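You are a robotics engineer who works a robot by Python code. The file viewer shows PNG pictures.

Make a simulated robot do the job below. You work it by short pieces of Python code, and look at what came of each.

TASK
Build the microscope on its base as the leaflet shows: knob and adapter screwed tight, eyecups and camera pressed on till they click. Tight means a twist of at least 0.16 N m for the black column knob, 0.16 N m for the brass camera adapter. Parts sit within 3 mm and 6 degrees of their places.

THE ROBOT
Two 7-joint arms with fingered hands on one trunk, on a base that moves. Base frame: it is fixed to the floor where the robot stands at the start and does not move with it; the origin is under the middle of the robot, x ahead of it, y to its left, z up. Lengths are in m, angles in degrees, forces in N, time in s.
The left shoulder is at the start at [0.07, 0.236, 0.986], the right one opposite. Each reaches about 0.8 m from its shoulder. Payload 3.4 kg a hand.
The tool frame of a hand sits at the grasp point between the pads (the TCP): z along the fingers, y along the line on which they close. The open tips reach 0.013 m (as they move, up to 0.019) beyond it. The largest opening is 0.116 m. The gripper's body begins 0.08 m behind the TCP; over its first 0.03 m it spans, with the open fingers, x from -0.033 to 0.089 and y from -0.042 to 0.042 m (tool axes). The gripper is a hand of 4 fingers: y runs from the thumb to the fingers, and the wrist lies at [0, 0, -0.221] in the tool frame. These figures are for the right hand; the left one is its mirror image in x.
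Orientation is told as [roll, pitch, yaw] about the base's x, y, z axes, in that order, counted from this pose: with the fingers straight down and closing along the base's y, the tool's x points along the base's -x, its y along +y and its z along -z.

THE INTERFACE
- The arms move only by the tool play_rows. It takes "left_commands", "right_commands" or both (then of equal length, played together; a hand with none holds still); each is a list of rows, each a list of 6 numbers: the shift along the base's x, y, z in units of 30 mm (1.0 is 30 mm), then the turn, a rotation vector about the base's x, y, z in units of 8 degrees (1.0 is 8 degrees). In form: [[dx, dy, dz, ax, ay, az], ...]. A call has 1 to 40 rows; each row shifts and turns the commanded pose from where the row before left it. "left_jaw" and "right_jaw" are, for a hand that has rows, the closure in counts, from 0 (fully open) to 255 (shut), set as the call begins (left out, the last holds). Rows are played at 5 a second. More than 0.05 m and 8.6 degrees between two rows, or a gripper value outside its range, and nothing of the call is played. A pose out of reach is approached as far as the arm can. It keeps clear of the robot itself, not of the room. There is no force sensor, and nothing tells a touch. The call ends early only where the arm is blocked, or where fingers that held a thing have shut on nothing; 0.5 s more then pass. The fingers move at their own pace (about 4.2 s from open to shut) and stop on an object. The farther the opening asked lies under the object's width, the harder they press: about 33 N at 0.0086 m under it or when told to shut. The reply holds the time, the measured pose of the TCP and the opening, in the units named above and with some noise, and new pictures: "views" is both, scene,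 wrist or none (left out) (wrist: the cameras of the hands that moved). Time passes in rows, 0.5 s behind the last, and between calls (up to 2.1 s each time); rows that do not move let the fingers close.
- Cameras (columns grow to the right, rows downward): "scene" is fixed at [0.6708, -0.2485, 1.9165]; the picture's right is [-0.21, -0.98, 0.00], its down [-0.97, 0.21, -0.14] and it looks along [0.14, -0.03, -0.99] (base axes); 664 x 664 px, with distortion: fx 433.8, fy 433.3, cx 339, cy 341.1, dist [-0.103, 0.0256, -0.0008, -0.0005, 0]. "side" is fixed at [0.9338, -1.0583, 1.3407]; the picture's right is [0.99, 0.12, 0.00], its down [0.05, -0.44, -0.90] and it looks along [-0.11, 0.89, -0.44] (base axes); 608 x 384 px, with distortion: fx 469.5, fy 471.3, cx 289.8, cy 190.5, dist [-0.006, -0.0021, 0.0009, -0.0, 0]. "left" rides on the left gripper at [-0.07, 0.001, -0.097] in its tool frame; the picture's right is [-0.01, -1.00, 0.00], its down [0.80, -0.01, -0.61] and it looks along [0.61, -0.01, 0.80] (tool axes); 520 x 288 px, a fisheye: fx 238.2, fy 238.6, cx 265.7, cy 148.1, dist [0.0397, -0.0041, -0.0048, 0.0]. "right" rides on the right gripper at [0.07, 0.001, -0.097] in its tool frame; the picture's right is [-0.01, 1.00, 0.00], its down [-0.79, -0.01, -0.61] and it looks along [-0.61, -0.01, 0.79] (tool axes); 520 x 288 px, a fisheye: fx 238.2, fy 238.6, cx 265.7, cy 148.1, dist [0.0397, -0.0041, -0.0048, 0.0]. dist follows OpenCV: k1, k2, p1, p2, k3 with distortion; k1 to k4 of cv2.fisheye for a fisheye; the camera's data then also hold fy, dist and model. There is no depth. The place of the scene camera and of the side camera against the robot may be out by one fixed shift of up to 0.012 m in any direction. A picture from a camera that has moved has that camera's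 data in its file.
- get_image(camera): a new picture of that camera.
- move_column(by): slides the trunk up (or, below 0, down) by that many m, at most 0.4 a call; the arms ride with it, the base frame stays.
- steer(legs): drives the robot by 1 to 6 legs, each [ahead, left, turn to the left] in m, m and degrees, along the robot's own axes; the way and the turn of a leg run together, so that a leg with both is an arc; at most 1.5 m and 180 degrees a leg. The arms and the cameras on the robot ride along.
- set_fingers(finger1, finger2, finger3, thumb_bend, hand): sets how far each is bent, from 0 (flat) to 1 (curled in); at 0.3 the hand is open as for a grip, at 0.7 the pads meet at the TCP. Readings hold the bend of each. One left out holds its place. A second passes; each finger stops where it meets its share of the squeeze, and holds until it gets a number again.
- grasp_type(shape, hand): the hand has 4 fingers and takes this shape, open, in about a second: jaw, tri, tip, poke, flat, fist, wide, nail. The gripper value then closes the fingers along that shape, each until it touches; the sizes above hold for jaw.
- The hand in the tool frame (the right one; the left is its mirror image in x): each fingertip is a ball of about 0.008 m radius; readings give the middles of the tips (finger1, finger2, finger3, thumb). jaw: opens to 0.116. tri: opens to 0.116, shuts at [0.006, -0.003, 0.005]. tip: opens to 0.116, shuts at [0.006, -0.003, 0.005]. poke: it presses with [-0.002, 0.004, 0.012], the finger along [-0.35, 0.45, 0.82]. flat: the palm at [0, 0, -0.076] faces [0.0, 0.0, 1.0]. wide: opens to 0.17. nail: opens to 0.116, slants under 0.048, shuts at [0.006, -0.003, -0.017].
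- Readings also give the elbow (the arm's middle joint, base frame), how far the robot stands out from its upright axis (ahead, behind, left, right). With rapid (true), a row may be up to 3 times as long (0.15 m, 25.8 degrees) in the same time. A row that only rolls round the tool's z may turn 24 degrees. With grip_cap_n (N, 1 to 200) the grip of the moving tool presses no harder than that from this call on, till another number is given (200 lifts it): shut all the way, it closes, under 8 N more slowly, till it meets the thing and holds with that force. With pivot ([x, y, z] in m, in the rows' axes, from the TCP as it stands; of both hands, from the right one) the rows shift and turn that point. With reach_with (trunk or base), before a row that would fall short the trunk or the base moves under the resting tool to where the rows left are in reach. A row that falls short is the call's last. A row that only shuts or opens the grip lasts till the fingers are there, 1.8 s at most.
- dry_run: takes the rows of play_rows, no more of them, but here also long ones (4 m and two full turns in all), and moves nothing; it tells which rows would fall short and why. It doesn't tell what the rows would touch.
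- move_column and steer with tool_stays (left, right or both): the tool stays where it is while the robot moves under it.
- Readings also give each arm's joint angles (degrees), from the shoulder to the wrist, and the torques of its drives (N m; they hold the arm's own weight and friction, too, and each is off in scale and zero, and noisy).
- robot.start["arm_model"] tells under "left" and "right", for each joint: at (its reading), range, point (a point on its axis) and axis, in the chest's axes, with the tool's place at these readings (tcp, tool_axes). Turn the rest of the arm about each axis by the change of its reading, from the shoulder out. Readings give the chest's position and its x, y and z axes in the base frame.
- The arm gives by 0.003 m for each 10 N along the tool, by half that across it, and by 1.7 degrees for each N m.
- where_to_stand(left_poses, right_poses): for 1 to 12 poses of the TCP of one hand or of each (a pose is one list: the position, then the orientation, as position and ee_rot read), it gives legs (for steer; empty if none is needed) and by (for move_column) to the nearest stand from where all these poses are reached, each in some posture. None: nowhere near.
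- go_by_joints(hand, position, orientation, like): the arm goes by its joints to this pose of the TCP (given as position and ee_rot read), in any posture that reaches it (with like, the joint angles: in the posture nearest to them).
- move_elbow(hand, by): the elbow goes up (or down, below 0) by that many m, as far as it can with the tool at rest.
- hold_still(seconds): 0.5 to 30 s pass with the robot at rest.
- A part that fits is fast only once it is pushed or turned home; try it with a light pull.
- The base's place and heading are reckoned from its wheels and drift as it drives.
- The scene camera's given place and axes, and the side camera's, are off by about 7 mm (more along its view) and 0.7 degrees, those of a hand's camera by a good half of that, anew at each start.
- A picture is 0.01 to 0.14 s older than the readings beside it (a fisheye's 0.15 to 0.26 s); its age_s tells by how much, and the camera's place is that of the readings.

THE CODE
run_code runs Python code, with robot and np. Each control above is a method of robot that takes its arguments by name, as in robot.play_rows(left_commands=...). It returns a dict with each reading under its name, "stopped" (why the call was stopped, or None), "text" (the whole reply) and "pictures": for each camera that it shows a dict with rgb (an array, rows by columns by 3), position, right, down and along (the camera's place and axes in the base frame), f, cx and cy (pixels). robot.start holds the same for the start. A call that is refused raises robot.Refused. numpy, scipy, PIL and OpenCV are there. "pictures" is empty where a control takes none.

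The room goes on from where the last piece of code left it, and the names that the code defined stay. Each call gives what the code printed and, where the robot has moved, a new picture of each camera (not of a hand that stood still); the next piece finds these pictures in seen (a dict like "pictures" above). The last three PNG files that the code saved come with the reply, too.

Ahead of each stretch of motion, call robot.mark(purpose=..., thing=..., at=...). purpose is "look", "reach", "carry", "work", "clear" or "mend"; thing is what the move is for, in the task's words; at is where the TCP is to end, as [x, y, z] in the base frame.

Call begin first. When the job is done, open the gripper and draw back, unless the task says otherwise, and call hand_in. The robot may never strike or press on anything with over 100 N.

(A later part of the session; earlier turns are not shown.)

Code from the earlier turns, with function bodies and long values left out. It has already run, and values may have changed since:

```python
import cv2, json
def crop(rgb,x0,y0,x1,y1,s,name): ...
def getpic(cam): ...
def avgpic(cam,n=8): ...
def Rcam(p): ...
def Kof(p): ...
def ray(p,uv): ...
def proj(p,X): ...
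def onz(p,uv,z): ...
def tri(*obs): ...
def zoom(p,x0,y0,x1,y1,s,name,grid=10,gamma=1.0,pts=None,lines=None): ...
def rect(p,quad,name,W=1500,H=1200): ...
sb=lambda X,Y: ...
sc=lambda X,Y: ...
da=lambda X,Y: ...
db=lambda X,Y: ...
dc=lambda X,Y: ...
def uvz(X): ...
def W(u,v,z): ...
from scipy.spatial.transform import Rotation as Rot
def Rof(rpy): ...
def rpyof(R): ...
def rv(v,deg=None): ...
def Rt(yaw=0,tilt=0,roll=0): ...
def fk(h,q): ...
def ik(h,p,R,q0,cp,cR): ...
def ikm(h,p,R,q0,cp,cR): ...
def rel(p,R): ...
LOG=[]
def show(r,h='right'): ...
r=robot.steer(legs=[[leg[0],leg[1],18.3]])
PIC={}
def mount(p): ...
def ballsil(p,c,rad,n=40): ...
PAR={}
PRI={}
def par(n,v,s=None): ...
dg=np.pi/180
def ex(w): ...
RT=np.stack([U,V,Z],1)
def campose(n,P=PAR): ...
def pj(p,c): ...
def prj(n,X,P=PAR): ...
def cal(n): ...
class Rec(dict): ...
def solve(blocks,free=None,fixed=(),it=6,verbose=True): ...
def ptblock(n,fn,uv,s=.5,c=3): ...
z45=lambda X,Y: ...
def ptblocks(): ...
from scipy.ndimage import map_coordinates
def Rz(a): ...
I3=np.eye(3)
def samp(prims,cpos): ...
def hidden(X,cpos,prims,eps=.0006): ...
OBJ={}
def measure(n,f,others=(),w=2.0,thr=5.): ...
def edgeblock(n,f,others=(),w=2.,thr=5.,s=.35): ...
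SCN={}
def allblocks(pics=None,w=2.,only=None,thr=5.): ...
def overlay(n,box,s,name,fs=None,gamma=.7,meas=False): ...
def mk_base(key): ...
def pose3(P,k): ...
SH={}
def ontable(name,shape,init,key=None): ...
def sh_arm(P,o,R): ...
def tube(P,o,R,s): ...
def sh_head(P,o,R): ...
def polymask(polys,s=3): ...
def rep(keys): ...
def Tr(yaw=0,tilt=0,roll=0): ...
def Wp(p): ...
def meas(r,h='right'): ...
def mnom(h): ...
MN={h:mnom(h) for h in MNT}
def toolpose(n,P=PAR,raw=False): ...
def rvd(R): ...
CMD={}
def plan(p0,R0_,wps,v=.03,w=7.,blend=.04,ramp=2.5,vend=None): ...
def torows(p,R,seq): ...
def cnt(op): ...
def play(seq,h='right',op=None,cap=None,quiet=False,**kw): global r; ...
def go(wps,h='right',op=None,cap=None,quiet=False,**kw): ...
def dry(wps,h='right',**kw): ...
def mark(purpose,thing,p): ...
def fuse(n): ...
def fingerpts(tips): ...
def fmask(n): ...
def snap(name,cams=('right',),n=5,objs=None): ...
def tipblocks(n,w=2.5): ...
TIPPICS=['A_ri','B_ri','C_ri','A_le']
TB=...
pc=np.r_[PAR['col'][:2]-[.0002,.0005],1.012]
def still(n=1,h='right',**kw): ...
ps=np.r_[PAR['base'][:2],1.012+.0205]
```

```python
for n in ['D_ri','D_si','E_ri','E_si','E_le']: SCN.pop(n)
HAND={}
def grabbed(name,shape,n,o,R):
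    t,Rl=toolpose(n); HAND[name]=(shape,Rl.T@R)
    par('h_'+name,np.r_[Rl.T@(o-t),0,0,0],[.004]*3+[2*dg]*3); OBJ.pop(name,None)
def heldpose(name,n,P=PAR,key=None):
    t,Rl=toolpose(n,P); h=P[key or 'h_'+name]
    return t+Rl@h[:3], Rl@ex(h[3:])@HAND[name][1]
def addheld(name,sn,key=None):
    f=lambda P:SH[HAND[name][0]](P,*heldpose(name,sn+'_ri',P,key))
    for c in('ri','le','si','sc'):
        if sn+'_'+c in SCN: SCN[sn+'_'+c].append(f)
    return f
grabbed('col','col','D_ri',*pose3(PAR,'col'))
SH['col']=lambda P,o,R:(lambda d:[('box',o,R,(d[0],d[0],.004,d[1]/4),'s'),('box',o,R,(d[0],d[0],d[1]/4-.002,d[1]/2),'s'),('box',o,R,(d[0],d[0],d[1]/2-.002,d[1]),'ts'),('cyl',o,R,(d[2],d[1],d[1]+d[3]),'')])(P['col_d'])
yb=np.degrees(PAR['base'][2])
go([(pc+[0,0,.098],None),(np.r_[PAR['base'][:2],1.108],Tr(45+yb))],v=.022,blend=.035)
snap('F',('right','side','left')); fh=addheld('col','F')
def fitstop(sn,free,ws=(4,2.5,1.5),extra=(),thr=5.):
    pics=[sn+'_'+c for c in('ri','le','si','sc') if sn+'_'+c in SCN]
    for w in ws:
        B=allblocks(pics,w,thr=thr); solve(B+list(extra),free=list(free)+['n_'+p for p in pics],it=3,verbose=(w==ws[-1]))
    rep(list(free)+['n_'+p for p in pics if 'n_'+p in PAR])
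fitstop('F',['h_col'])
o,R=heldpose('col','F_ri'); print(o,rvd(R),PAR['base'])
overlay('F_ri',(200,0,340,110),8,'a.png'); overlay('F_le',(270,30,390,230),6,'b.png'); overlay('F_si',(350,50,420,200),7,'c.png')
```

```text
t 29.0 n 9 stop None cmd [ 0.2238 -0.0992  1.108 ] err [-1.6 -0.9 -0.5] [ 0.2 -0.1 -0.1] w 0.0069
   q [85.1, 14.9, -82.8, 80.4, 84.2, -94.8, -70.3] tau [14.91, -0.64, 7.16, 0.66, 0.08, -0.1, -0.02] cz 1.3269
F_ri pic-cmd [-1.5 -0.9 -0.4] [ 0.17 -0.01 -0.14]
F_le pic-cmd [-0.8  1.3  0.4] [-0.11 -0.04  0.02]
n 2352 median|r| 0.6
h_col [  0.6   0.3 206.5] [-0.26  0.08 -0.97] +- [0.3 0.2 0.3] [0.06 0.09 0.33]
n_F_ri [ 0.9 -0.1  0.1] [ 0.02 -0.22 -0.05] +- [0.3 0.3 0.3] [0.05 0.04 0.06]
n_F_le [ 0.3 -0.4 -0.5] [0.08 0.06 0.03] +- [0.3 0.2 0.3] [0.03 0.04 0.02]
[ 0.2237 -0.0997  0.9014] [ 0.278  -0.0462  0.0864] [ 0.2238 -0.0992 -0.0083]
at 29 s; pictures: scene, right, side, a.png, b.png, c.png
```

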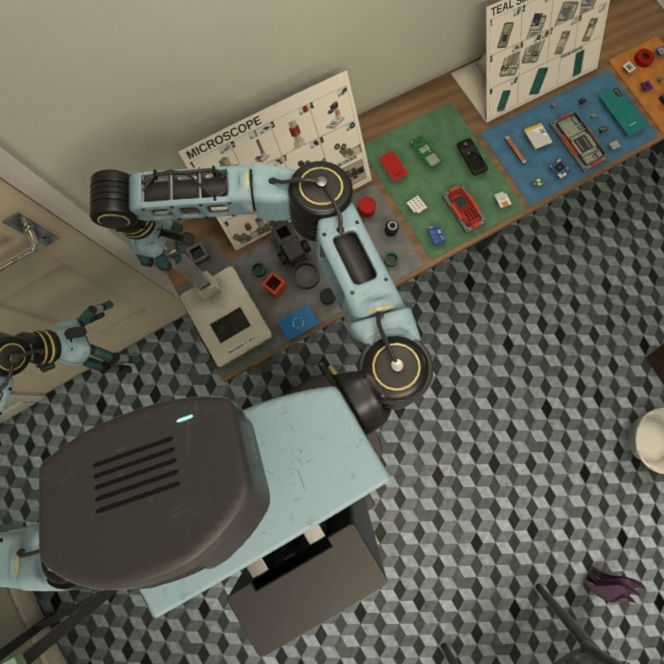

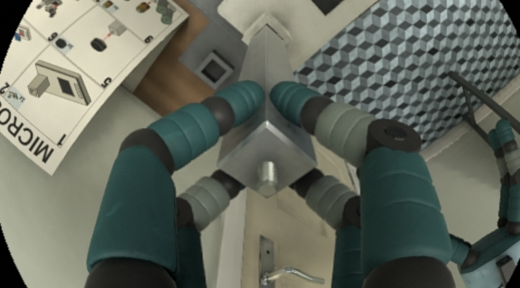

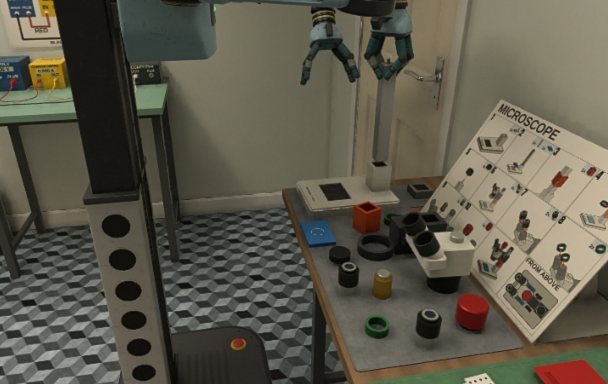

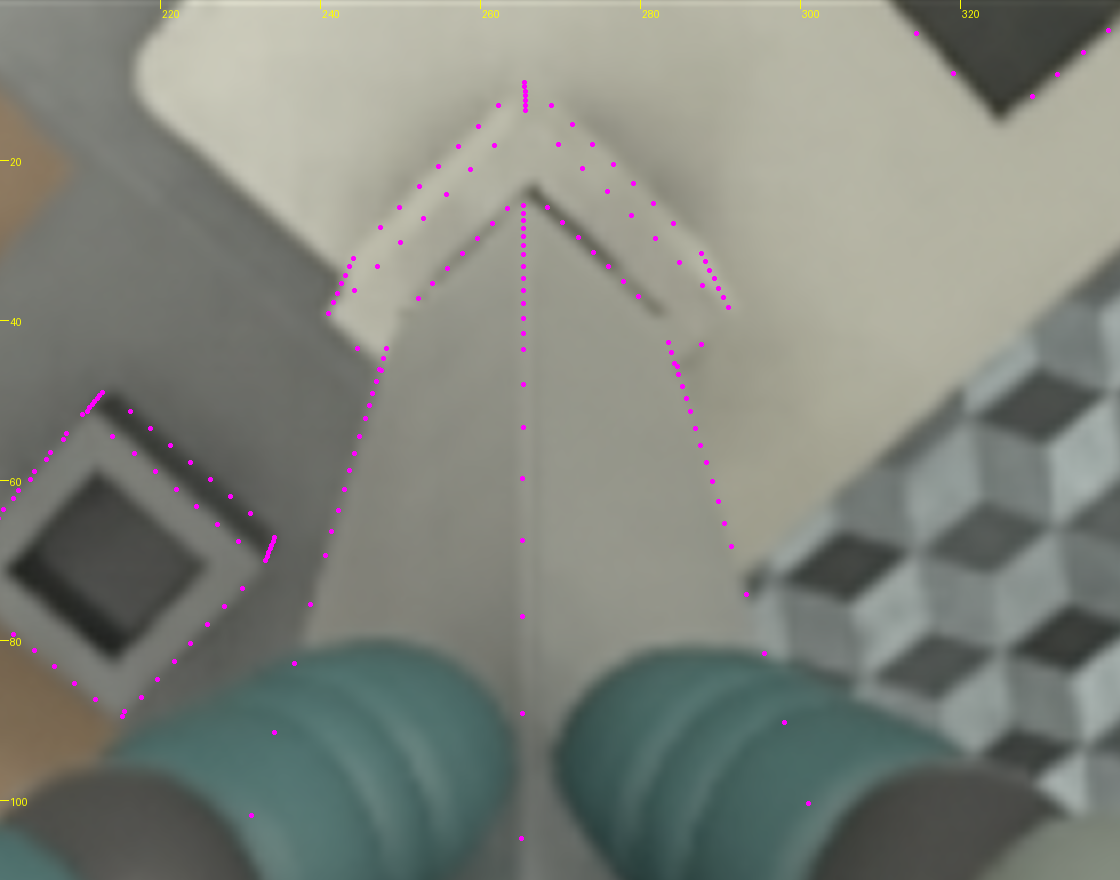

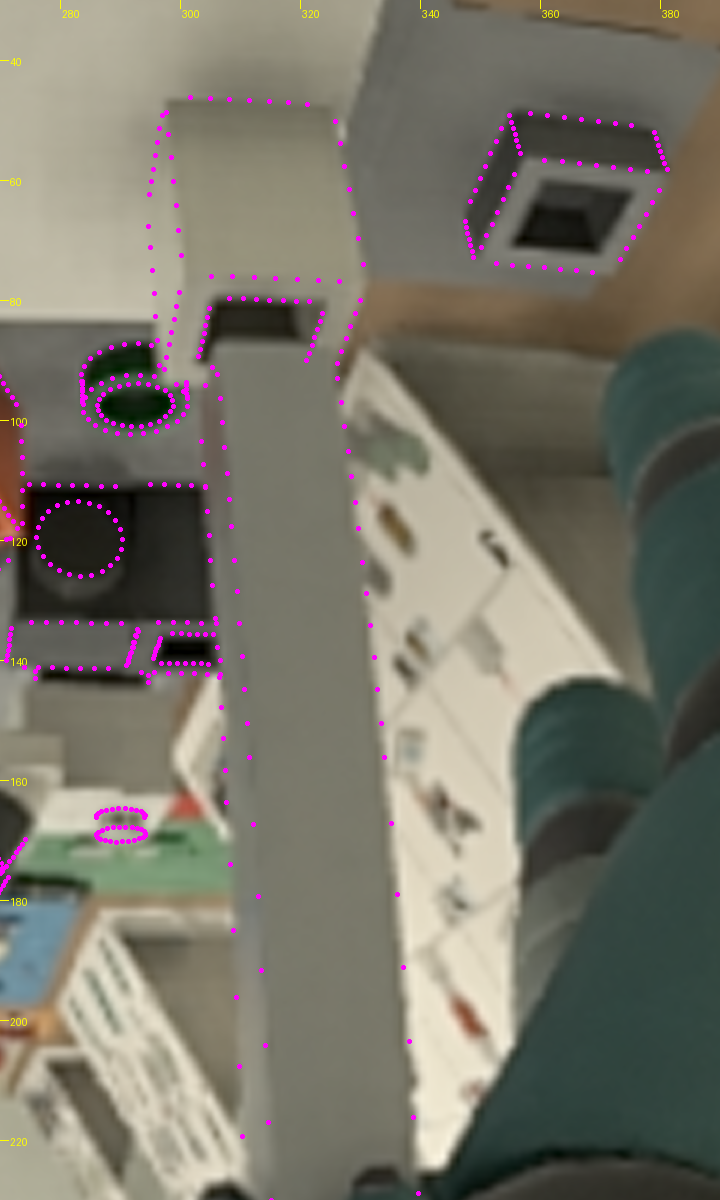

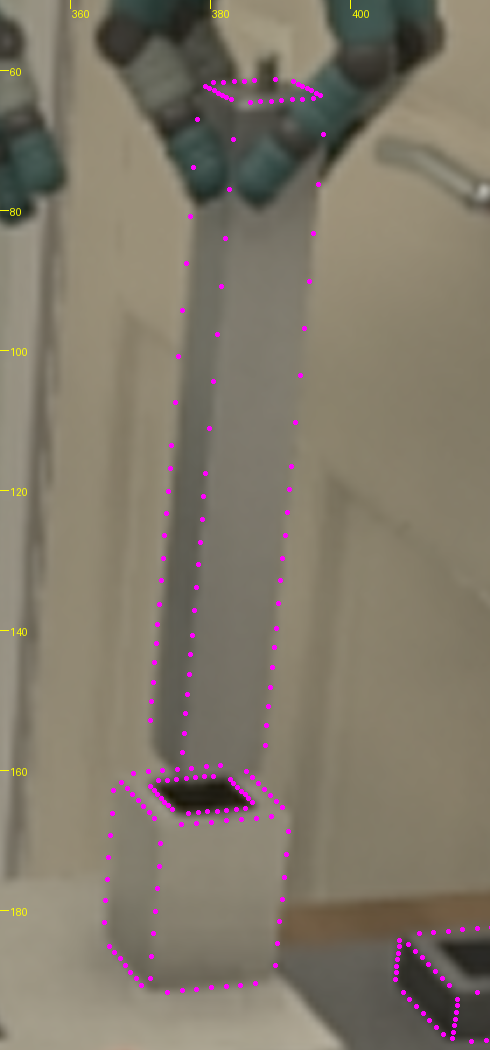

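```python
def gsolve(ws=(1.5,),pics=None):
    for w in ws:
        TB=[b for n in TIPPICS for b in tipblocks(n,2)]
        solve(allblocks(pics,w)+TB,it=3)
gsolve((1.5,1.5)); rep(['m_right','m_left','base','zt','h_col','n_F_ri','col_d'])
o,R=heldpose('col','F_ri'); print(o,rvd(R))
def jac(r,h='right'):
    q=np.array(r[h+'_joint angles']); cR=RT.T@np.array(r['chest axes']).T; p0,R0_,_=fk(h,q); J=[]
    for i in range(7):
        q2=q.copy(); q2[i]+=.01; p,R,_=fk(h,q2); J.append(np.r_[cR@(p-p0),cR@Rot.from_matrix(R@R0_.T).as_rotvec()]/(.01*dg))
    return np.array(J)
def grav(r,h='right'):
    q=np.array(r[h+'_joint angles']); 
    def zs(q):
        p,R,pts=fk(h,q); return np.array([pts[3][2],pts[5][2],p[2]])
    return np.array([(zs(q+.01*np.eye(7)[i])-zs(q))/(.01*dg) for i in range(7)])
A_=np.vstack([grav(l) for l in LOG[:8]]); b_=np.concatenate([l['right_joint torques'] for l in LOG[:8]])
GM=np.linalg.lstsq(A_,b_,rcond=None)[0]; print(GM,(A_@GM-b_).reshape(-1,7).std(0))
SG=np.array([.5,.5,.4,.4,.08,.08,.04])
def force(r,ref):
    "force that the hand exerts (table frame), against reading ref"
    d=np.array(r['right_joint torques'])-grav(r)@GM-(np.array(ref['right_joint torques'])-grav(ref)@GM)
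    J=jac(r); A=np.vstack([J/SG[:,None],np.c_[np.zeros((3,3)),np.eye(3)/.3]])
    return np.linalg.lstsq(A,np.r_[d/SG,0,0,0],rcond=None)[0].round(2)
def aim(name,n,o_t,R_t):
    "command pose that brings the held part to (o_t,R_t), judged from stop n"
    o,R=heldpose(name,n); t,Rl=toolpose(n); D=R_t@R.T; c=PIC[n]['cmd']
    return o_t+D@(t-o)+(c[0]-t), D@c[1]
ref=r
ztop=PAR['zt'][0]+PAR['base_d'][1]
p1,R1_=aim('col','F_ri',np.r_[PAR['base'][:2],ztop+.008],Rz(PAR['base'][2])); print(p1-CMD['right'][0],rvd(R1_@CMD['right'][1].T))
go([(p1,R1_),(p1-[0,0,.018],None)],v=.005,blend=.003); print(force(r,ref),r['right_fingertips'])
snap('G',('right','side','left')); par('h_col2',PAR['h_col'],[.004]*3+[2*dg]*3); addheld('col','G','h_col2'); fitstop('G',['h_col2'])
o,R=heldpose('col','G_ri',key='h_col2'); print(o,rvd(R))
overlay('G_le',(270,30,390,130),6,'b.png')
```

```text
n 7422 median|r| 0.51
n 7426 median|r| 0.51
m_right [-1.2  0.9  8.3] [-0.18  0.14  0.13] +- [0.2 0.2 0.3] [0.06 0.06 0.06]
m_left [ 4.   3.9 -0.4] [-0.19  0.19  0.09] +- [0.3 0.2 0.4] [0.06 0.08 0.06]
base [223.5 -99.2  -7.9]
zt [803.3]
h_col [  0.6   0.3 206.4] [-0.26  0.02 -0.57] +- [0.4 0.3 0.6] [0.08 0.11 0.35]
n_F_ri [ 0.8  0.  -0. ] [ 0.02 -0.18 -0.04] +- [0.3 0.3 0.3] [0.05 0.05 0.06]
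col_d [ 14.8 225.5   3.   12. ]
[ 0.2234 -0.0997  0.9014] [ 0.3211 -0.0495 -0.2991]
[ 26.8462 -37.6222  54.2755] [0.3527 0.2753 0.2363 0.2174 0.0631 0.0735 0.0324]
[ 0.0002  0.0016 -0.0062] [-0.3209  0.0508 -0.1532]
t 30.9 n 7 stop None cmd [ 0.224  -0.0976  1.0838] err [-1.7 -0.8 10.3] [ 0.1 -0.1  0. ] w 0.0075
   q [83.7, 13.9, -83.6, 78.8, 82.9, -93.9, -70.9] tau [5.17, -0.98, -0.62, 0.75, 0.32, 0.25, 0.01] cz 1.3268
[ -0.76   2.12 -23.83   0.01  -0.16  -0.03] [[0.0194, 0.0086, 0.0028], [-0.0185, 0.0089, 0.0042], [-0.0185, -0.0101, 0.0036], [0.0197, -0.0085, 0.0032]]
G_ri pic-cmd [-2.2 -1.1 10.7] [ 0.08 -0.1   0.06]
G_le pic-cmd [-0.8  1.5 -0.1] [-0.08 -0.07  0.08]
n 2295 median|r| 0.58
h_col2 [  1.    0.9 205.6] [-0.48  0.19 -0.13] +- [0.3 0.2 0.3] [0.06 0.1  0.39]
n_G_ri [ 0.5 -0.1 -0.1] [ 0.04  0.06 -0.01] +- [0.3 0.3 0.3] [0.05 0.04 0.06]
n_G_le [-0.5 -1.1  0. ] [-0.01  0.   -0.12] +- [0.3 0.2 0.3] [0.03 0.04 0.02]
[ 0.2207 -0.0995  0.8887] [-0.037   0.4306 -0.6647]
at 31 s; pictures: scene, right, side, b.png
```

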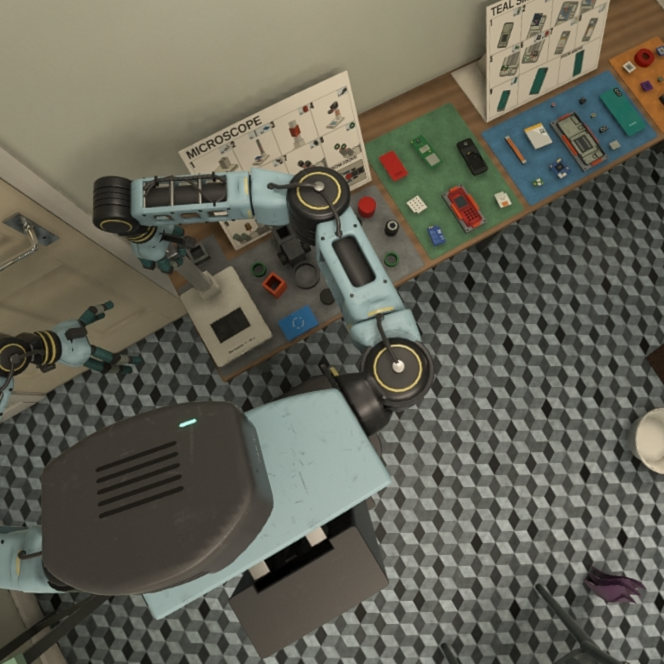

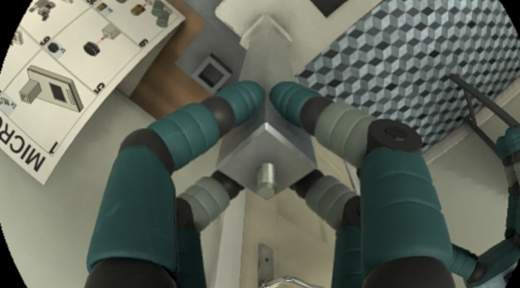

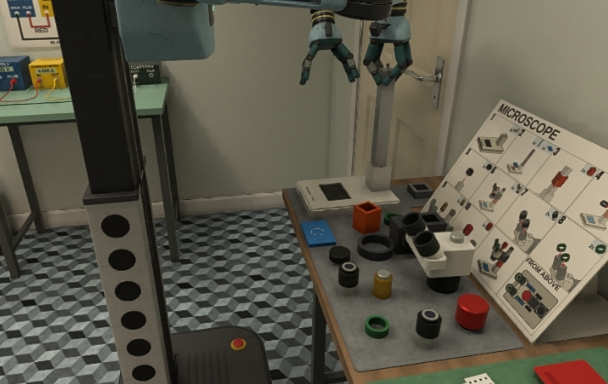

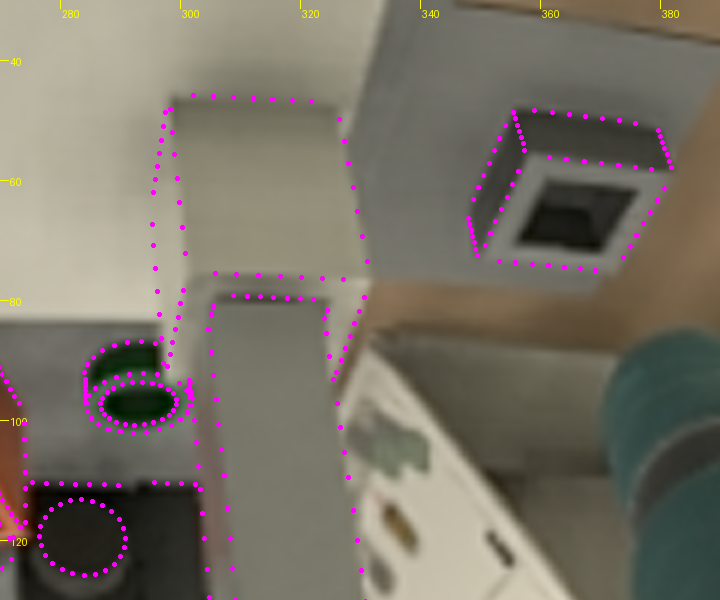

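```python
mark('mend','column',CMD['right'][0]+[0,0,.0135])
go([(CMD['right'][0]+[0.001,0,.0135],None)],v=.006); print(force(r,ref),r['right_fingertips'])
fr=[getpic('right') for i in range(6)]
print([ (f[1].get('taken'),f[0]['age_s']) for f in fr])
g=[cv2.cvtColor(f[0]['rgb'],cv2.COLOR_RGB2GRAY).astype(np.float32)[0:120,30:150] for f in fr]
win=cv2.createHanningWindow((120,120),cv2.CV_32F)
print([np.round(cv2.phaseCorrelate(g[0].copy(),x.copy(),win)[0],2) for x in g])
snap('H',('right','side','left')); par('h_col3',PAR['h_col'],[.004]*3+[2*dg]*3); addheld('col','H','h_col3'); fitstop('H',['h_col3'])
o,R=heldpose('col','H_ri',key='h_col3'); print(o,rvd(R))
overlay('H_le',(280,55,350,115),12,'b.png'); overlay('H_ri',(220,0,320,80),10,'a.png')
```

```text
t 33.0 n 4 stop None cmd [ 0.225  -0.0976  1.0973] err [-0.  -0.5 -0.4] [-0.   0.2  0. ] w 0.0073
   q [84.1, 13.8, -83.2, 78.8, 83.2, -94.4, -70.9] tau [15.1, -0.68, 6.95, 0.83, -0.06, -0.02, 0.0] cz 1.3259
[ 0.56  0.49 -0.32 -0.01 -0.08 -0.02] [[0.0183, 0.0092, 0.0038], [-0.0185, 0.0089, 0.0042], [-0.0185, -0.0101, 0.0036], [0.0197, -0.0085, 0.0032]]
[('', 0.243), ('', 0.243), ('', 0.243), ('', 0.243), ('', 0.243), ('', 0.243)]
[array([0., 0.]), array([-0.  , -0.04]), array([-0.02, -0.02]), array([-0.03,  0.01]), array([-0.01, -0.02]), array([ 0.02, -0.  ])]
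H_ri pic-cmd [-0.1 -0.4 -0. ] [-0.01  0.18  0.05]
H_le pic-cmd [-0.4  1.1  0.3] [-0.13 -0.06  0.  ]
n 2328 median|r| 0.58
h_col3 [  1.6  -0.5 205.9] [-0.04  0.26  0.25] +- [0.3 0.2 0.3] [0.06 0.1  0.37]
n_H_ri [ 0.1 -0.5 -0.1] [ 0.01  0.05 -0.  ] +- [0.3 0.3 0.3] [0.05 0.04 0.06]
n_H_le [ 0.2 -0.2 -0.3] [ 0.05  0.05 -0.  ] +- [0.3 0.2 0.3] [0.03 0.04 0.02]
[ 0.2231 -0.1011  0.8913] [-0.5142  0.4296 -1.0432]
at 33 s; pictures: scene, right, side, b.png, a.png
```

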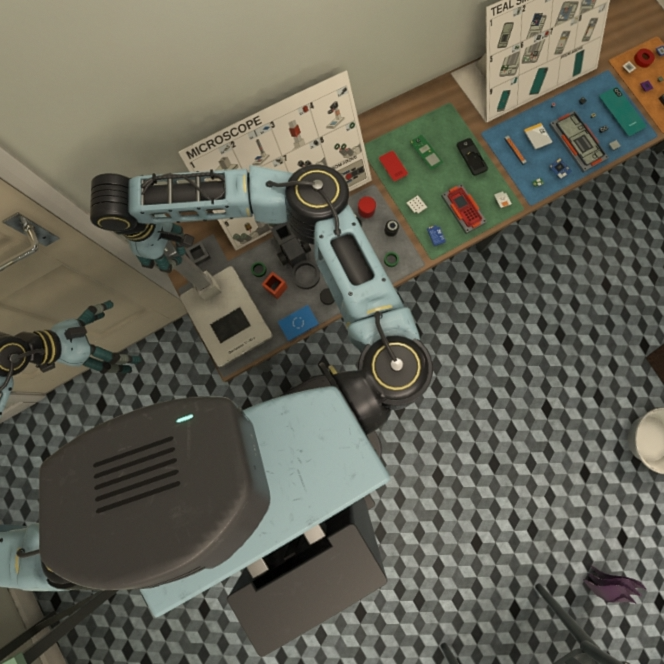

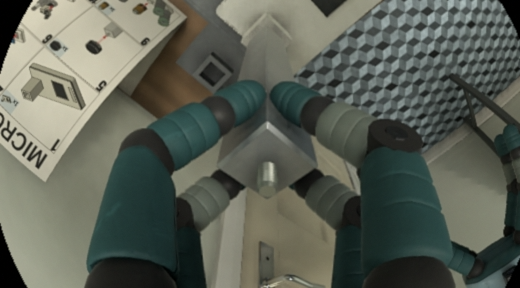

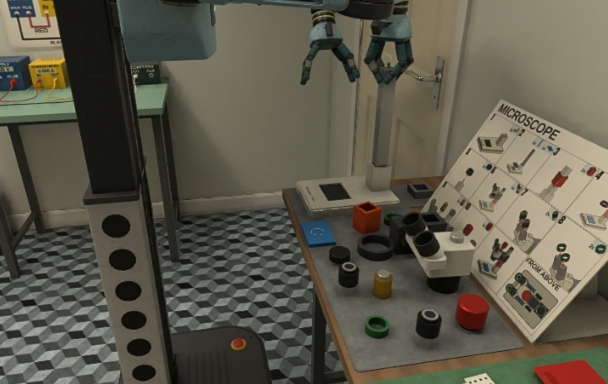

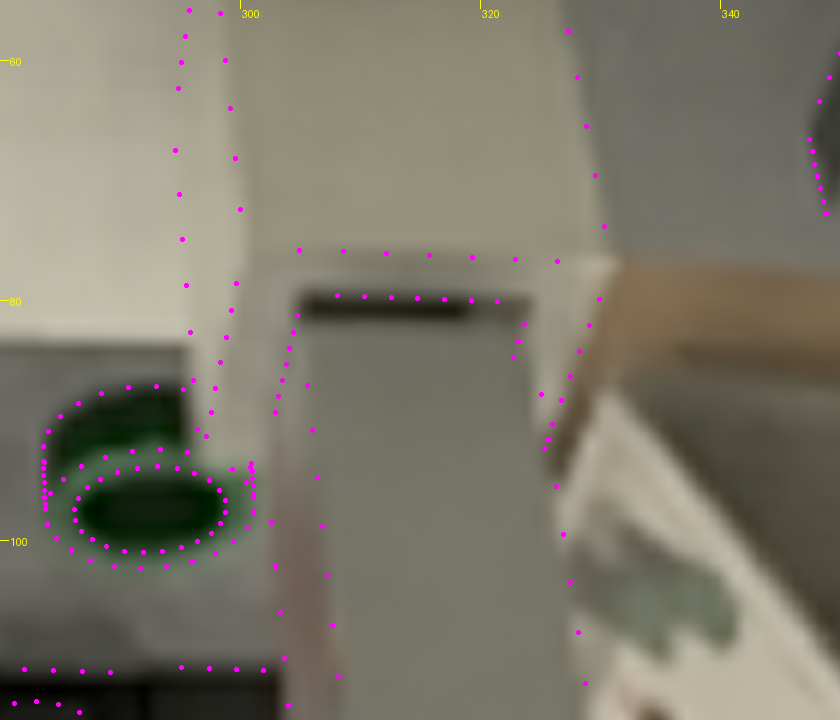

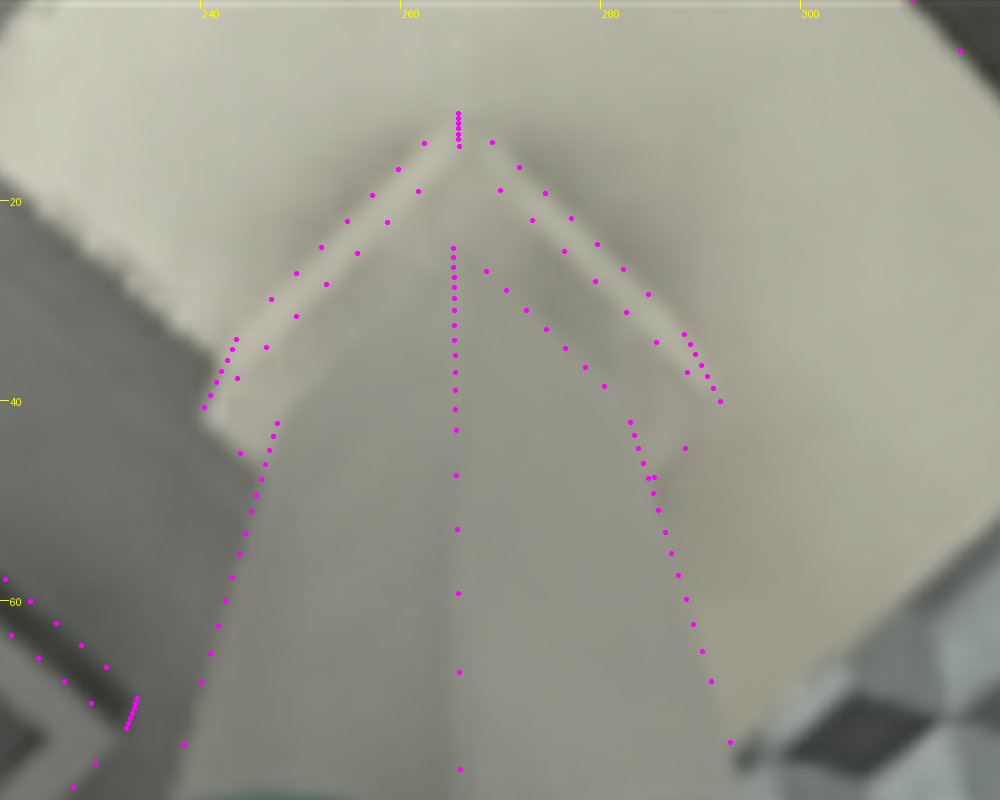

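```python
def drop(*sns):
    for sn in sns:
        for c in('ri','le','si','sc'): SCN.pop(sn+'_'+c,None)
drop('F','G','H')
old=PIC['H_ri']['position'].copy()
snap('I',('right','side','left','scene'),n=8); print(PIC['I_ri']['position']-old)
addheld('col','I','h_col3'); fitstop('I',['h_col3'],ws=(2,1.5,1.5),thr=3)
o,R=heldpose('col','I_ri',key='h_col3'); print(o,rvd(R),PAR['base'])
def stretch(n,box,s,name,fs=None,dots=True):
    p=dict(PIC[n]); x0,y0,x1,y1=box; sub=p['rgbf'][max(y0,0):y1,max(x0,0):x1]; lo,hi=np.percentile(sub,[1,99.5]); keep=PIC[n]['rgbf']
    PIC[n]['rgbf']=np.clip((keep-lo)/(hi-lo)*255,0,255)
    if dots: overlay(n,box,s,name,fs,gamma=.8)
    else: zoom(PIC[n],*box,s,name,gamma=.8)
    PIC[n]['rgbf']=keep
stretch('I_le',(280,55,350,125),10,'b.png'); stretch('I_ri',(220,0,320,90),8,'a.png'); stretch('I_sc',(160,240,230,310),10,'c.png')
```

```text
I_ri pic-cmd [-0.1 -0.4 -0. ] [-0.01  0.18  0.05]
I_le pic-cmd [-0.4  1.1  0.3] [-0.13 -0.06  0.  ]
[ 0. -0. -0.]
n 3394 median|r| 0.57
n 3397 median|r| 0.57
h_col3 [  1.5  -0.2 206. ] [-0.12  0.24  0.58] +- [0.3 0.2 0.3] [0.05 0.09 0.31]
n_I_ri [ 0.  -0.5 -0.3] [0.01 0.04 0.01] +- [0.2 0.3 0.3] [0.04 0.04 0.06]
n_I_le [ 0.3 -0.2 -0.2] [ 0.05  0.06 -0.01] +- [0.2 0.2 0.3] [0.03 0.04 0.02]
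[ 0.223  -0.1008  0.891 ] [-0.4457  0.4593 -1.363 ] [ 0.2235 -0.0992 -0.0079]
at 33 s; pictures: b.png, a.png, c.png
```

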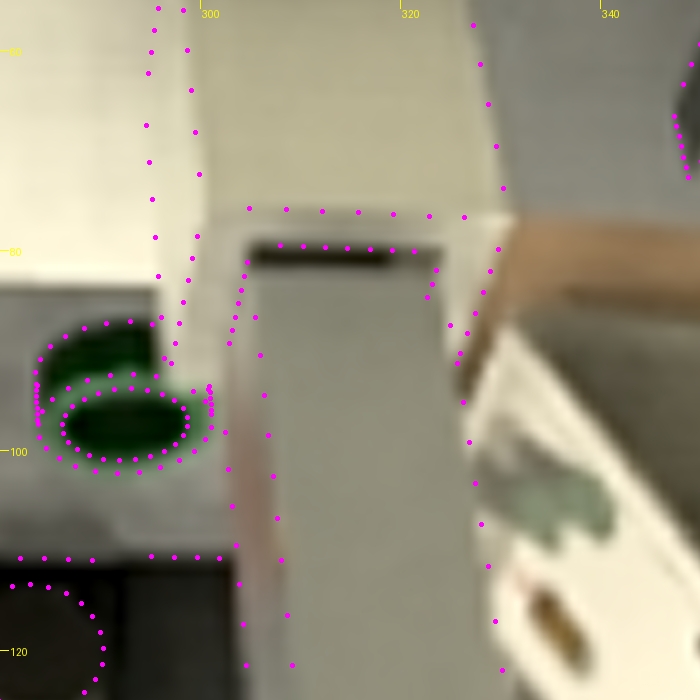

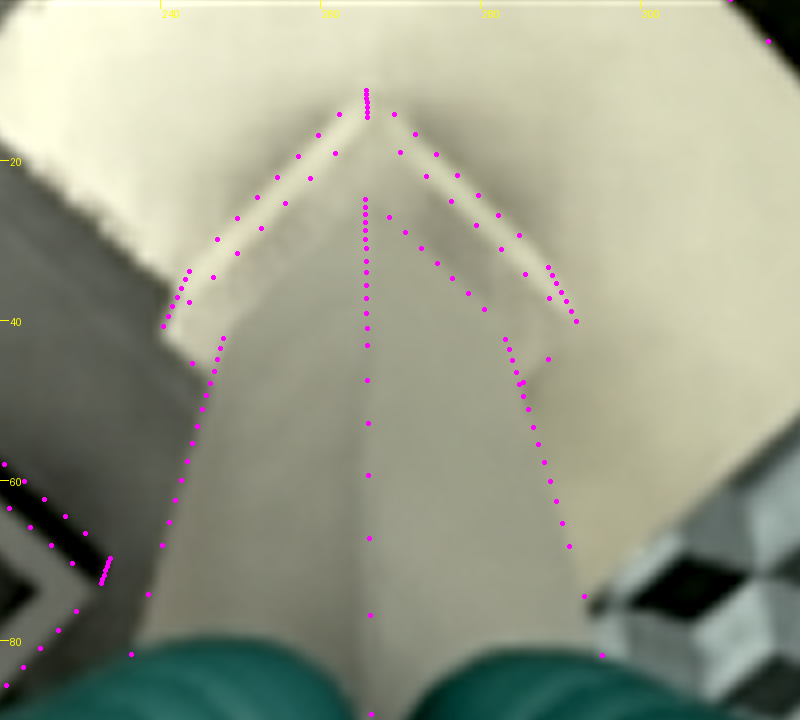

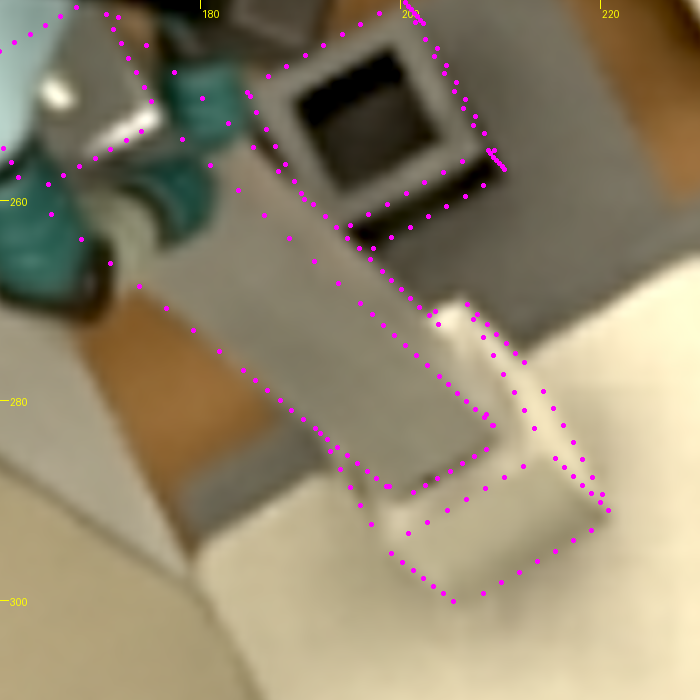

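```python
def go(wps,h='right',op=None,cap=None,quiet=False,settle=0,**kw):
    s=plan(*CMD[h],wps,**kw); return play(s+[s[-1]]*settle,h,op,cap,quiet)
PAR['h_col'][:]=PAR['h_col3']; PRI['h_col']=(PAR['h_col'].copy(),PRI['h_col'][1])
mark('carry','column',ps)
p1,R1_=aim('col','I_ri',np.r_[PAR['base'][:2],.8903],ex(np.array([-.1,.15,0])*dg)@Rz(-.7*dg)); print(p1-CMD['right'][0],rvd(R1_@CMD['right'][1].T))
go([(p1,R1_)],v=.002,settle=2); print(force(r,ref))
drop('I'); snap('I',('right','side','left','scene'),n=6)
addheld('col','I'); fitstop('I',['h_col'],ws=(2,1.6,1.5),thr=3)
o,R=heldpose('col','I_ri'); print(o,rvd(R),PAR['base'])
stretch('I_le',(280,55,350,125),10,'b.png'); stretch('I_ri',(220,0,320,90),8,'a.png')
```

```text
[-0.0007  0.0004 -0.0007] [ 0.3437 -0.3114  0.6628]
t 33.8 n 4 stop None cmd [ 0.2243 -0.0972  1.0966] err [-0.5  0.  -1.3] [-0.1  0.2 -0.1] w 0.0073
   q [83.9, 14.1, -83.1, 79.5, 83.1, -94.1, -71.1] tau [15.47, -0.66, 7.03, 0.92, -0.01, -0.03, 0.02] cz 1.3259
[ 0.16  0.27  0.36 -0.02 -0.09 -0.04]
I_ri pic-cmd [-0.2  0.3 -0.6] [-0.05  0.2  -0.13]
I_le pic-cmd [-0.3  1.1  0.2] [-0.14 -0.06  0.  ]
n 3428 median|r| 0.57
h_col [  2.   -0.2 206.4] [-0.13  0.43  0.48] +- [0.3 0.2 0.3] [0.05 0.09 0.31]
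n_I_ri [ 0.3 -0.6 -0.3] [0.02 0.03 0.01] +- [0.2 0.3 0.3] [0.04 0.04 0.06]
n_I_le [-0.2 -0.2 -0. ] [0.07 0.02 0.01] +- [0.3 0.2 0.3] [0.03 0.04 0.02]
[ 0.2233 -0.099   0.8893] [-0.2524  0.3107 -0.7787] [ 0.2235 -0.0992 -0.0079]
at 34 s; pictures: scene, side, b.png, a.png
```

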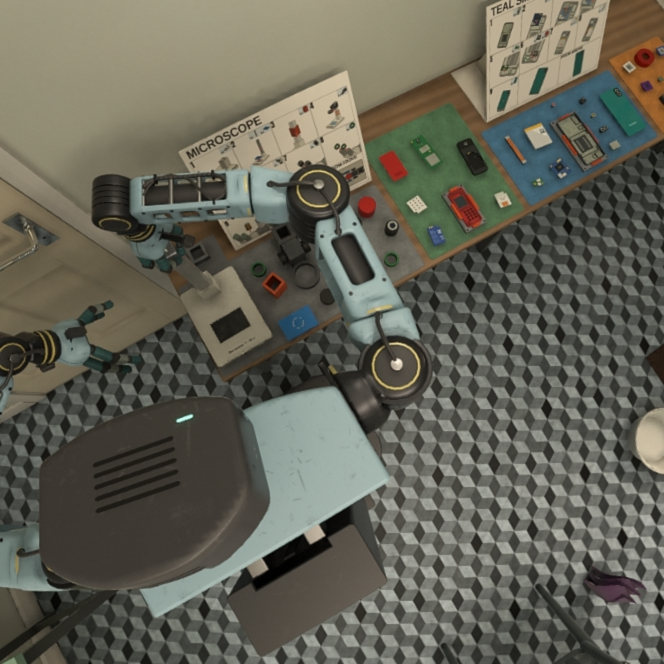

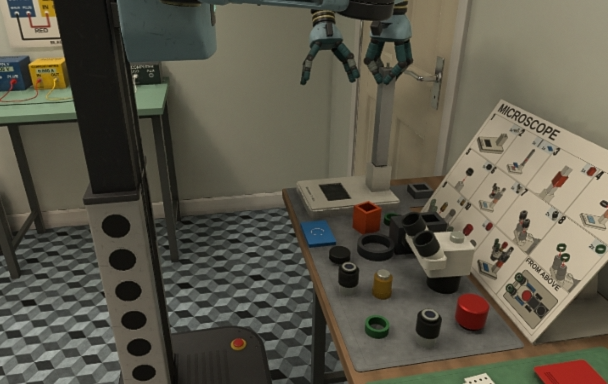

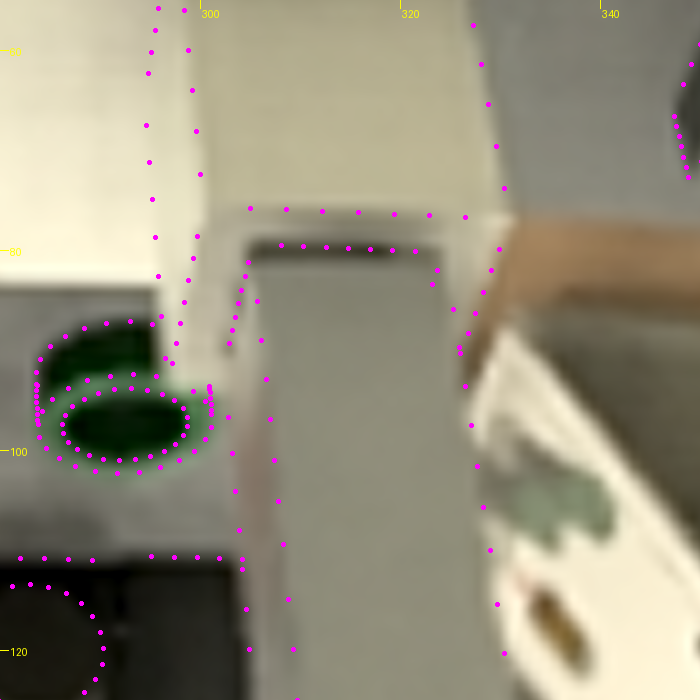

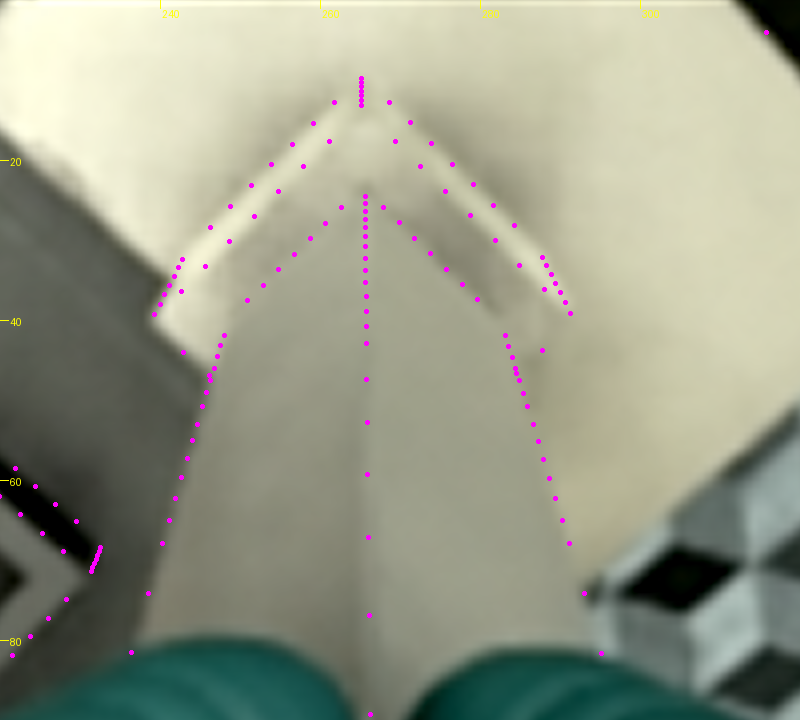

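```python
ref=r
go([(CMD['right'][0]+[0.0002,0,-.006],None)],v=.003); F=force(r,ref); print(F)
if F[2]>-4:
    go([(CMD['right'][0]+[-.0002,-.0002,-.014],None)],v=.006); F=force(r,ref); print(F,r['right_fingertips'])
snap('J',('right','left'),n=3); addheld('col','J'); fitstop('J',['h_col'],thr=3); print(heldpose('col','J_ri')[0]); stretch('J_le',(280,55,350,125),10,'b.png',dots=False); drop('J')
```

```text
t 34.8 n 4 stop None cmd [ 0.2245 -0.0972  1.0906] err [-0.7 -1.1  0.9] [-0.1  0.2 -0.1] w 0.0073
   q [83.4, 14.3, -83.4, 79.5, 82.7, -93.6, -71.2] tau [14.98, 0.17, 6.8, 1.25, -0.07, 0.02, 0.06] cz 1.3259
[-0.2  -0.75 -1.06  0.18 -0.11 -0.04]
t 36.0 n 4 stop None cmd [ 0.2243 -0.0974  1.0766] err [-0.7 -0.2 -0.5] [-0.1  0.2 -0.1] w 0.0073
   q [82.0, 14.2, -84.1, 79.4, 81.5, -92.2, -71.3] tau [14.86, 0.18, 6.86, 1.5, -0.06, 0.01, 0.03] cz 1.3259
[-0.5  -0.96 -0.99  0.21 -0.14 -0.01] [[0.0183, 0.0092, 0.0038], [-0.0185, 0.0089, 0.0042], [-0.0185, -0.0101, 0.0036], [0.0197, -0.0085, 0.0032]]
J_ri pic-cmd [-1.5 -0.2 -0.5] [-0.07  0.23 -0.08]
J_le pic-cmd [-0.4  1.1  0.2] [-0.14 -0.06  0.  ]
n 1205 median|r| 0.68
h_col [  1.4  -0.  205.8] [-0.18  0.18  0.68] +- [0.3 0.2 0.3] [0.07 0.1  0.42]
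n_J_ri [ 0.9 -0.   0.7] [ 0.02 -0.07  0.  ] +- [0.3 0.3 0.3] [0.05 0.05 0.06]
n_J_le [-0.1 -0.3 -0.3] [0.06 0.03 0.02] +- [0.3 0.2 0.3] [0.03 0.04 0.02]
[ 0.2232 -0.0988  0.8711]
at 36 s; pictures: scene, right, side, b.png
```

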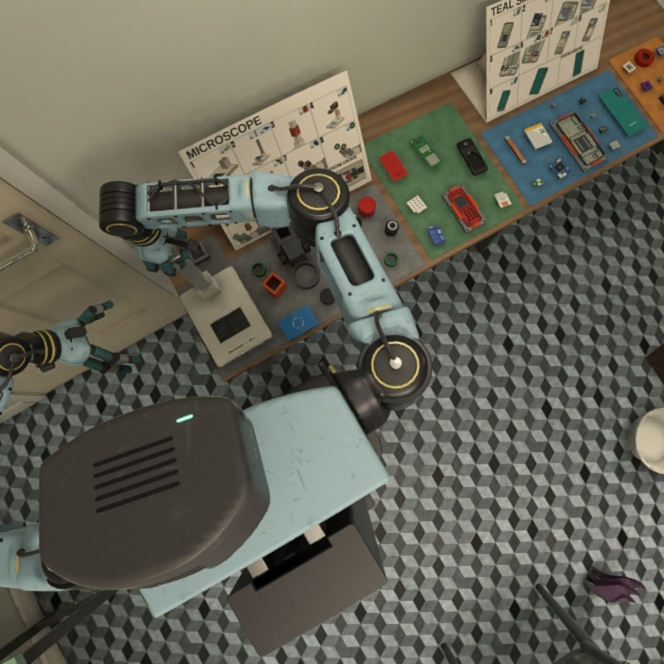

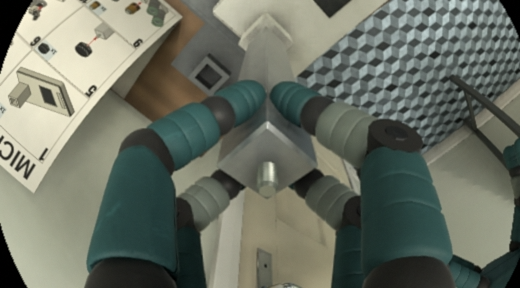

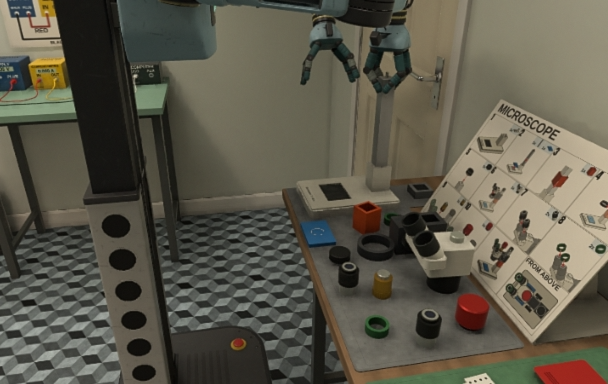

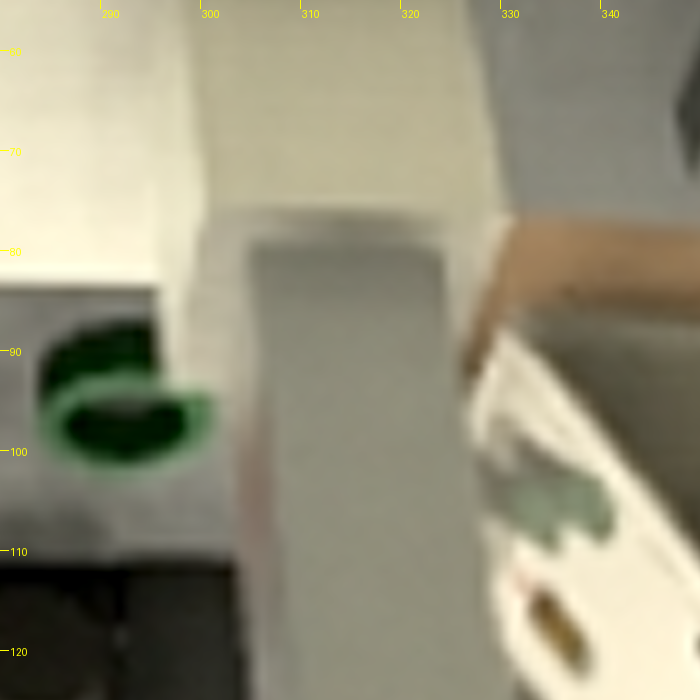

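```python
def push(d,steps,lim,ref,v=.005):
    d=np.array(d,float)
    for s in steps:
        go([(CMD['right'][0]+d*s,None)],v=v,quiet=True,ramp=1.5); F=force(r,ref); p,R=meas(r)
        print('cmd',CMD['right'][0],'err',((p-CMD['right'][0])*1000).round(1),'F',F,'w',r['right_width'])
        if F[:3]@d>lim or r['stopped']: return True
    return False
mark('work','column',ps)
go([(CMD['right'][0]+[-.0003,-.0003,-.020],ex(np.array([.1,-.1,0])*dg)@CMD['right'][1])],v=.007); F=force(r,ref); print(F)
if F[2]>-6: push([0,0,-1],[.01,.01,.008,.006],7,ref)
print(r['right_fingertips'])
```

```text
t 37.3 n 5 stop None cmd [ 0.224  -0.0977  1.0566] err [-1.4  0.3 -0.2] [-0.2  0.3 -0.1] w 0.0073
   q [80.1, 14.1, -85.1, 78.9, 80.0, -90.4, -71.5] tau [14.87, -0.01, 6.82, 1.54, -0.03, -0.01, 0.04] cz 1.3259
[-0.49 -0.84 -0.86  0.18 -0.12 -0.02]
cmd [ 0.224  -0.0977  1.0466] err [ 0.1  0.1 -1. ] F [-0.44 -0.71 -0.82  0.17 -0.1  -0.03] w 0.0073
cmd [ 0.224  -0.0977  1.0366] err [-1.2 -0.3  0.4] F [ 0.01  0.25 -1.04 -0.06 -0.03 -0.03] w 0.0073
cmd [ 0.224  -0.0977  1.0286] err [-1.6  0.9  3. ] F [ 0.01  0.06 -9.45  0.1  -0.13 -0.03] w 0.0075
[[0.0196, 0.0091, 0.0036], [-0.0185, 0.0089, 0.0042], [-0.019, -0.0087, 0.0041], [0.0197, -0.0085, 0.0032]]
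at 40 s; pictures: scene, right, side
```

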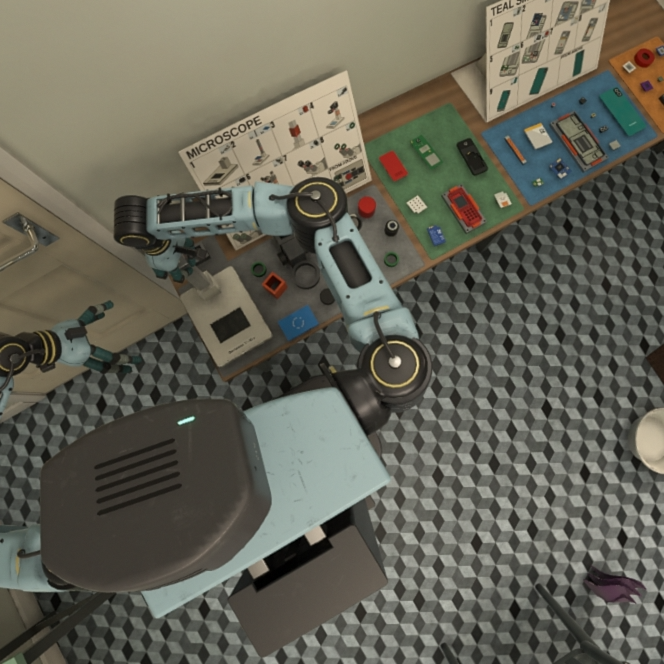

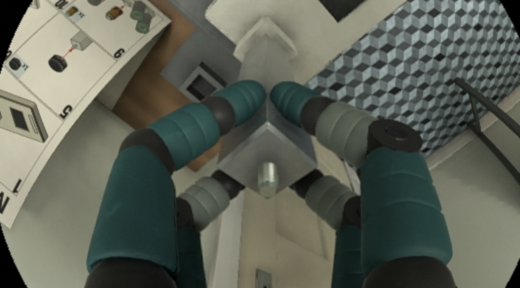

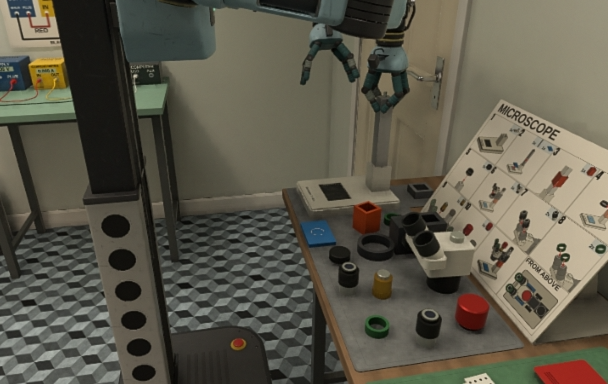

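```python
c=CMD['right'][0].copy()
mark('clear','column',np.r_[c[:2],1.10])
go([(c+[0,0,.0035],None)],op=.07,settle=3,quiet=True); print(r['right_width'])
pp=np.r_[PAR['plate'][:2],PAR['zt'][0]+.0135]; yp=90+np.degrees(PAR['plate'][2]); print(pp,yp)
mark('reach','stage plate',pp)
go([(np.r_[c[:2],1.115],None),([.10,-.21,1.07],Tr(70)),(pp+[0,0,.12],Tr(yp)),(pp+[0,0,.05],None)],blend=.03,settle=2)
def free6(name,shape,o,R=I3,s=(.003,1.5)):
    key='w_'+name; par(key,np.r_[o,Rot.from_matrix(R).as_rotvec()],[s[0]]*3+[s[1]*dg]*3)
    OBJ[name.rstrip('ABCDEFGH')]=lambda P:SH[shape](P,P[key][:3],ex(P[key][3:]))
free6('col','col',np.r_[PAR['base'][:2],.8245],Rz(PAR['base'][2]))
snap('K',('right','left','side','scene')); TIPPICS.append('K_ri')
fitstop('K',['w_col'])
gsolve((2,1.5)); rep(['m_right','base','zt','plate','plate_d','w_col','col_d','n_K_ri','collar','collar_d'])
overlay('K_ri',(0,0,520,288),3,'a.png')
```

```text
0.07
[ 0.0302 -0.2496  0.8168] 88.11102033247876
t 46.5 n 20 stop None cmd [ 0.0302 -0.2496  0.8668] err [-0.6  1.  -0.3] [0.1 0.3 0.1] w 0.0693
   q [57.7, 51.4, -103.9, 119.1, 50.8, -68.3, -101.0] tau [7.97, 1.55, 4.51, 3.1, 0.06, 0.04, -0.01] cz 1.3285
K_ri pic-cmd [-0.5  0.7  0.5] [0.03 0.26 0.08]
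K_le pic-cmd [-0.6  0.7 -0.4] [ 0.02 -0.04  0.03]
n 3091 median|r| 0.61
w_col [222.9 -99.4 825.1] [ 0.02  0.17 -0.51] +- [0.4 0.6 0.2] [0.18 0.14 0.52]
n_K_ri [-0.3 -0.8 -0.1] [-0.03  0.01 -0.01] +- [0.2 0.2 0.2] [0.05 0.04 0.04]
n_K_le [-0.1 -0.6  0.2] [-0.05  0.03  0.01] +- [0.3 0.2 0.3] [0.03 0.04 0.02]
n 11788 median|r| 0.55
n 11484 median|r| 0.53
m_right [-1.2  1.   8.4] [-0.15  0.19  0.17] +- [0.2 0.2 0.3] [0.05 0.05 0.05]
base [223.6 -98.6  -7.9]
zt [803.3]
plate [  30.3 -249.   -36.5]
plate_d [28.9 45.5  8.2]
w_col [223.1 -99.1 825. ] [-0.04  0.13 -0.43] +- [0.5 0.6 0.5] [0.19 0.14 0.52]
col_d [ 14.8 225.5   3.   12. ]
n_K_ri [-0.1 -0.3  0. ] [-0.01 -0.02 -0.02] +- [0.3 0.3 0.3] [0.06 0.05 0.05]
collar [ 140.1 -247.3  343.6]
collar_d [21.1 14.8 54.1]
at 46 s; pictures: scene, right, side, a.png
```

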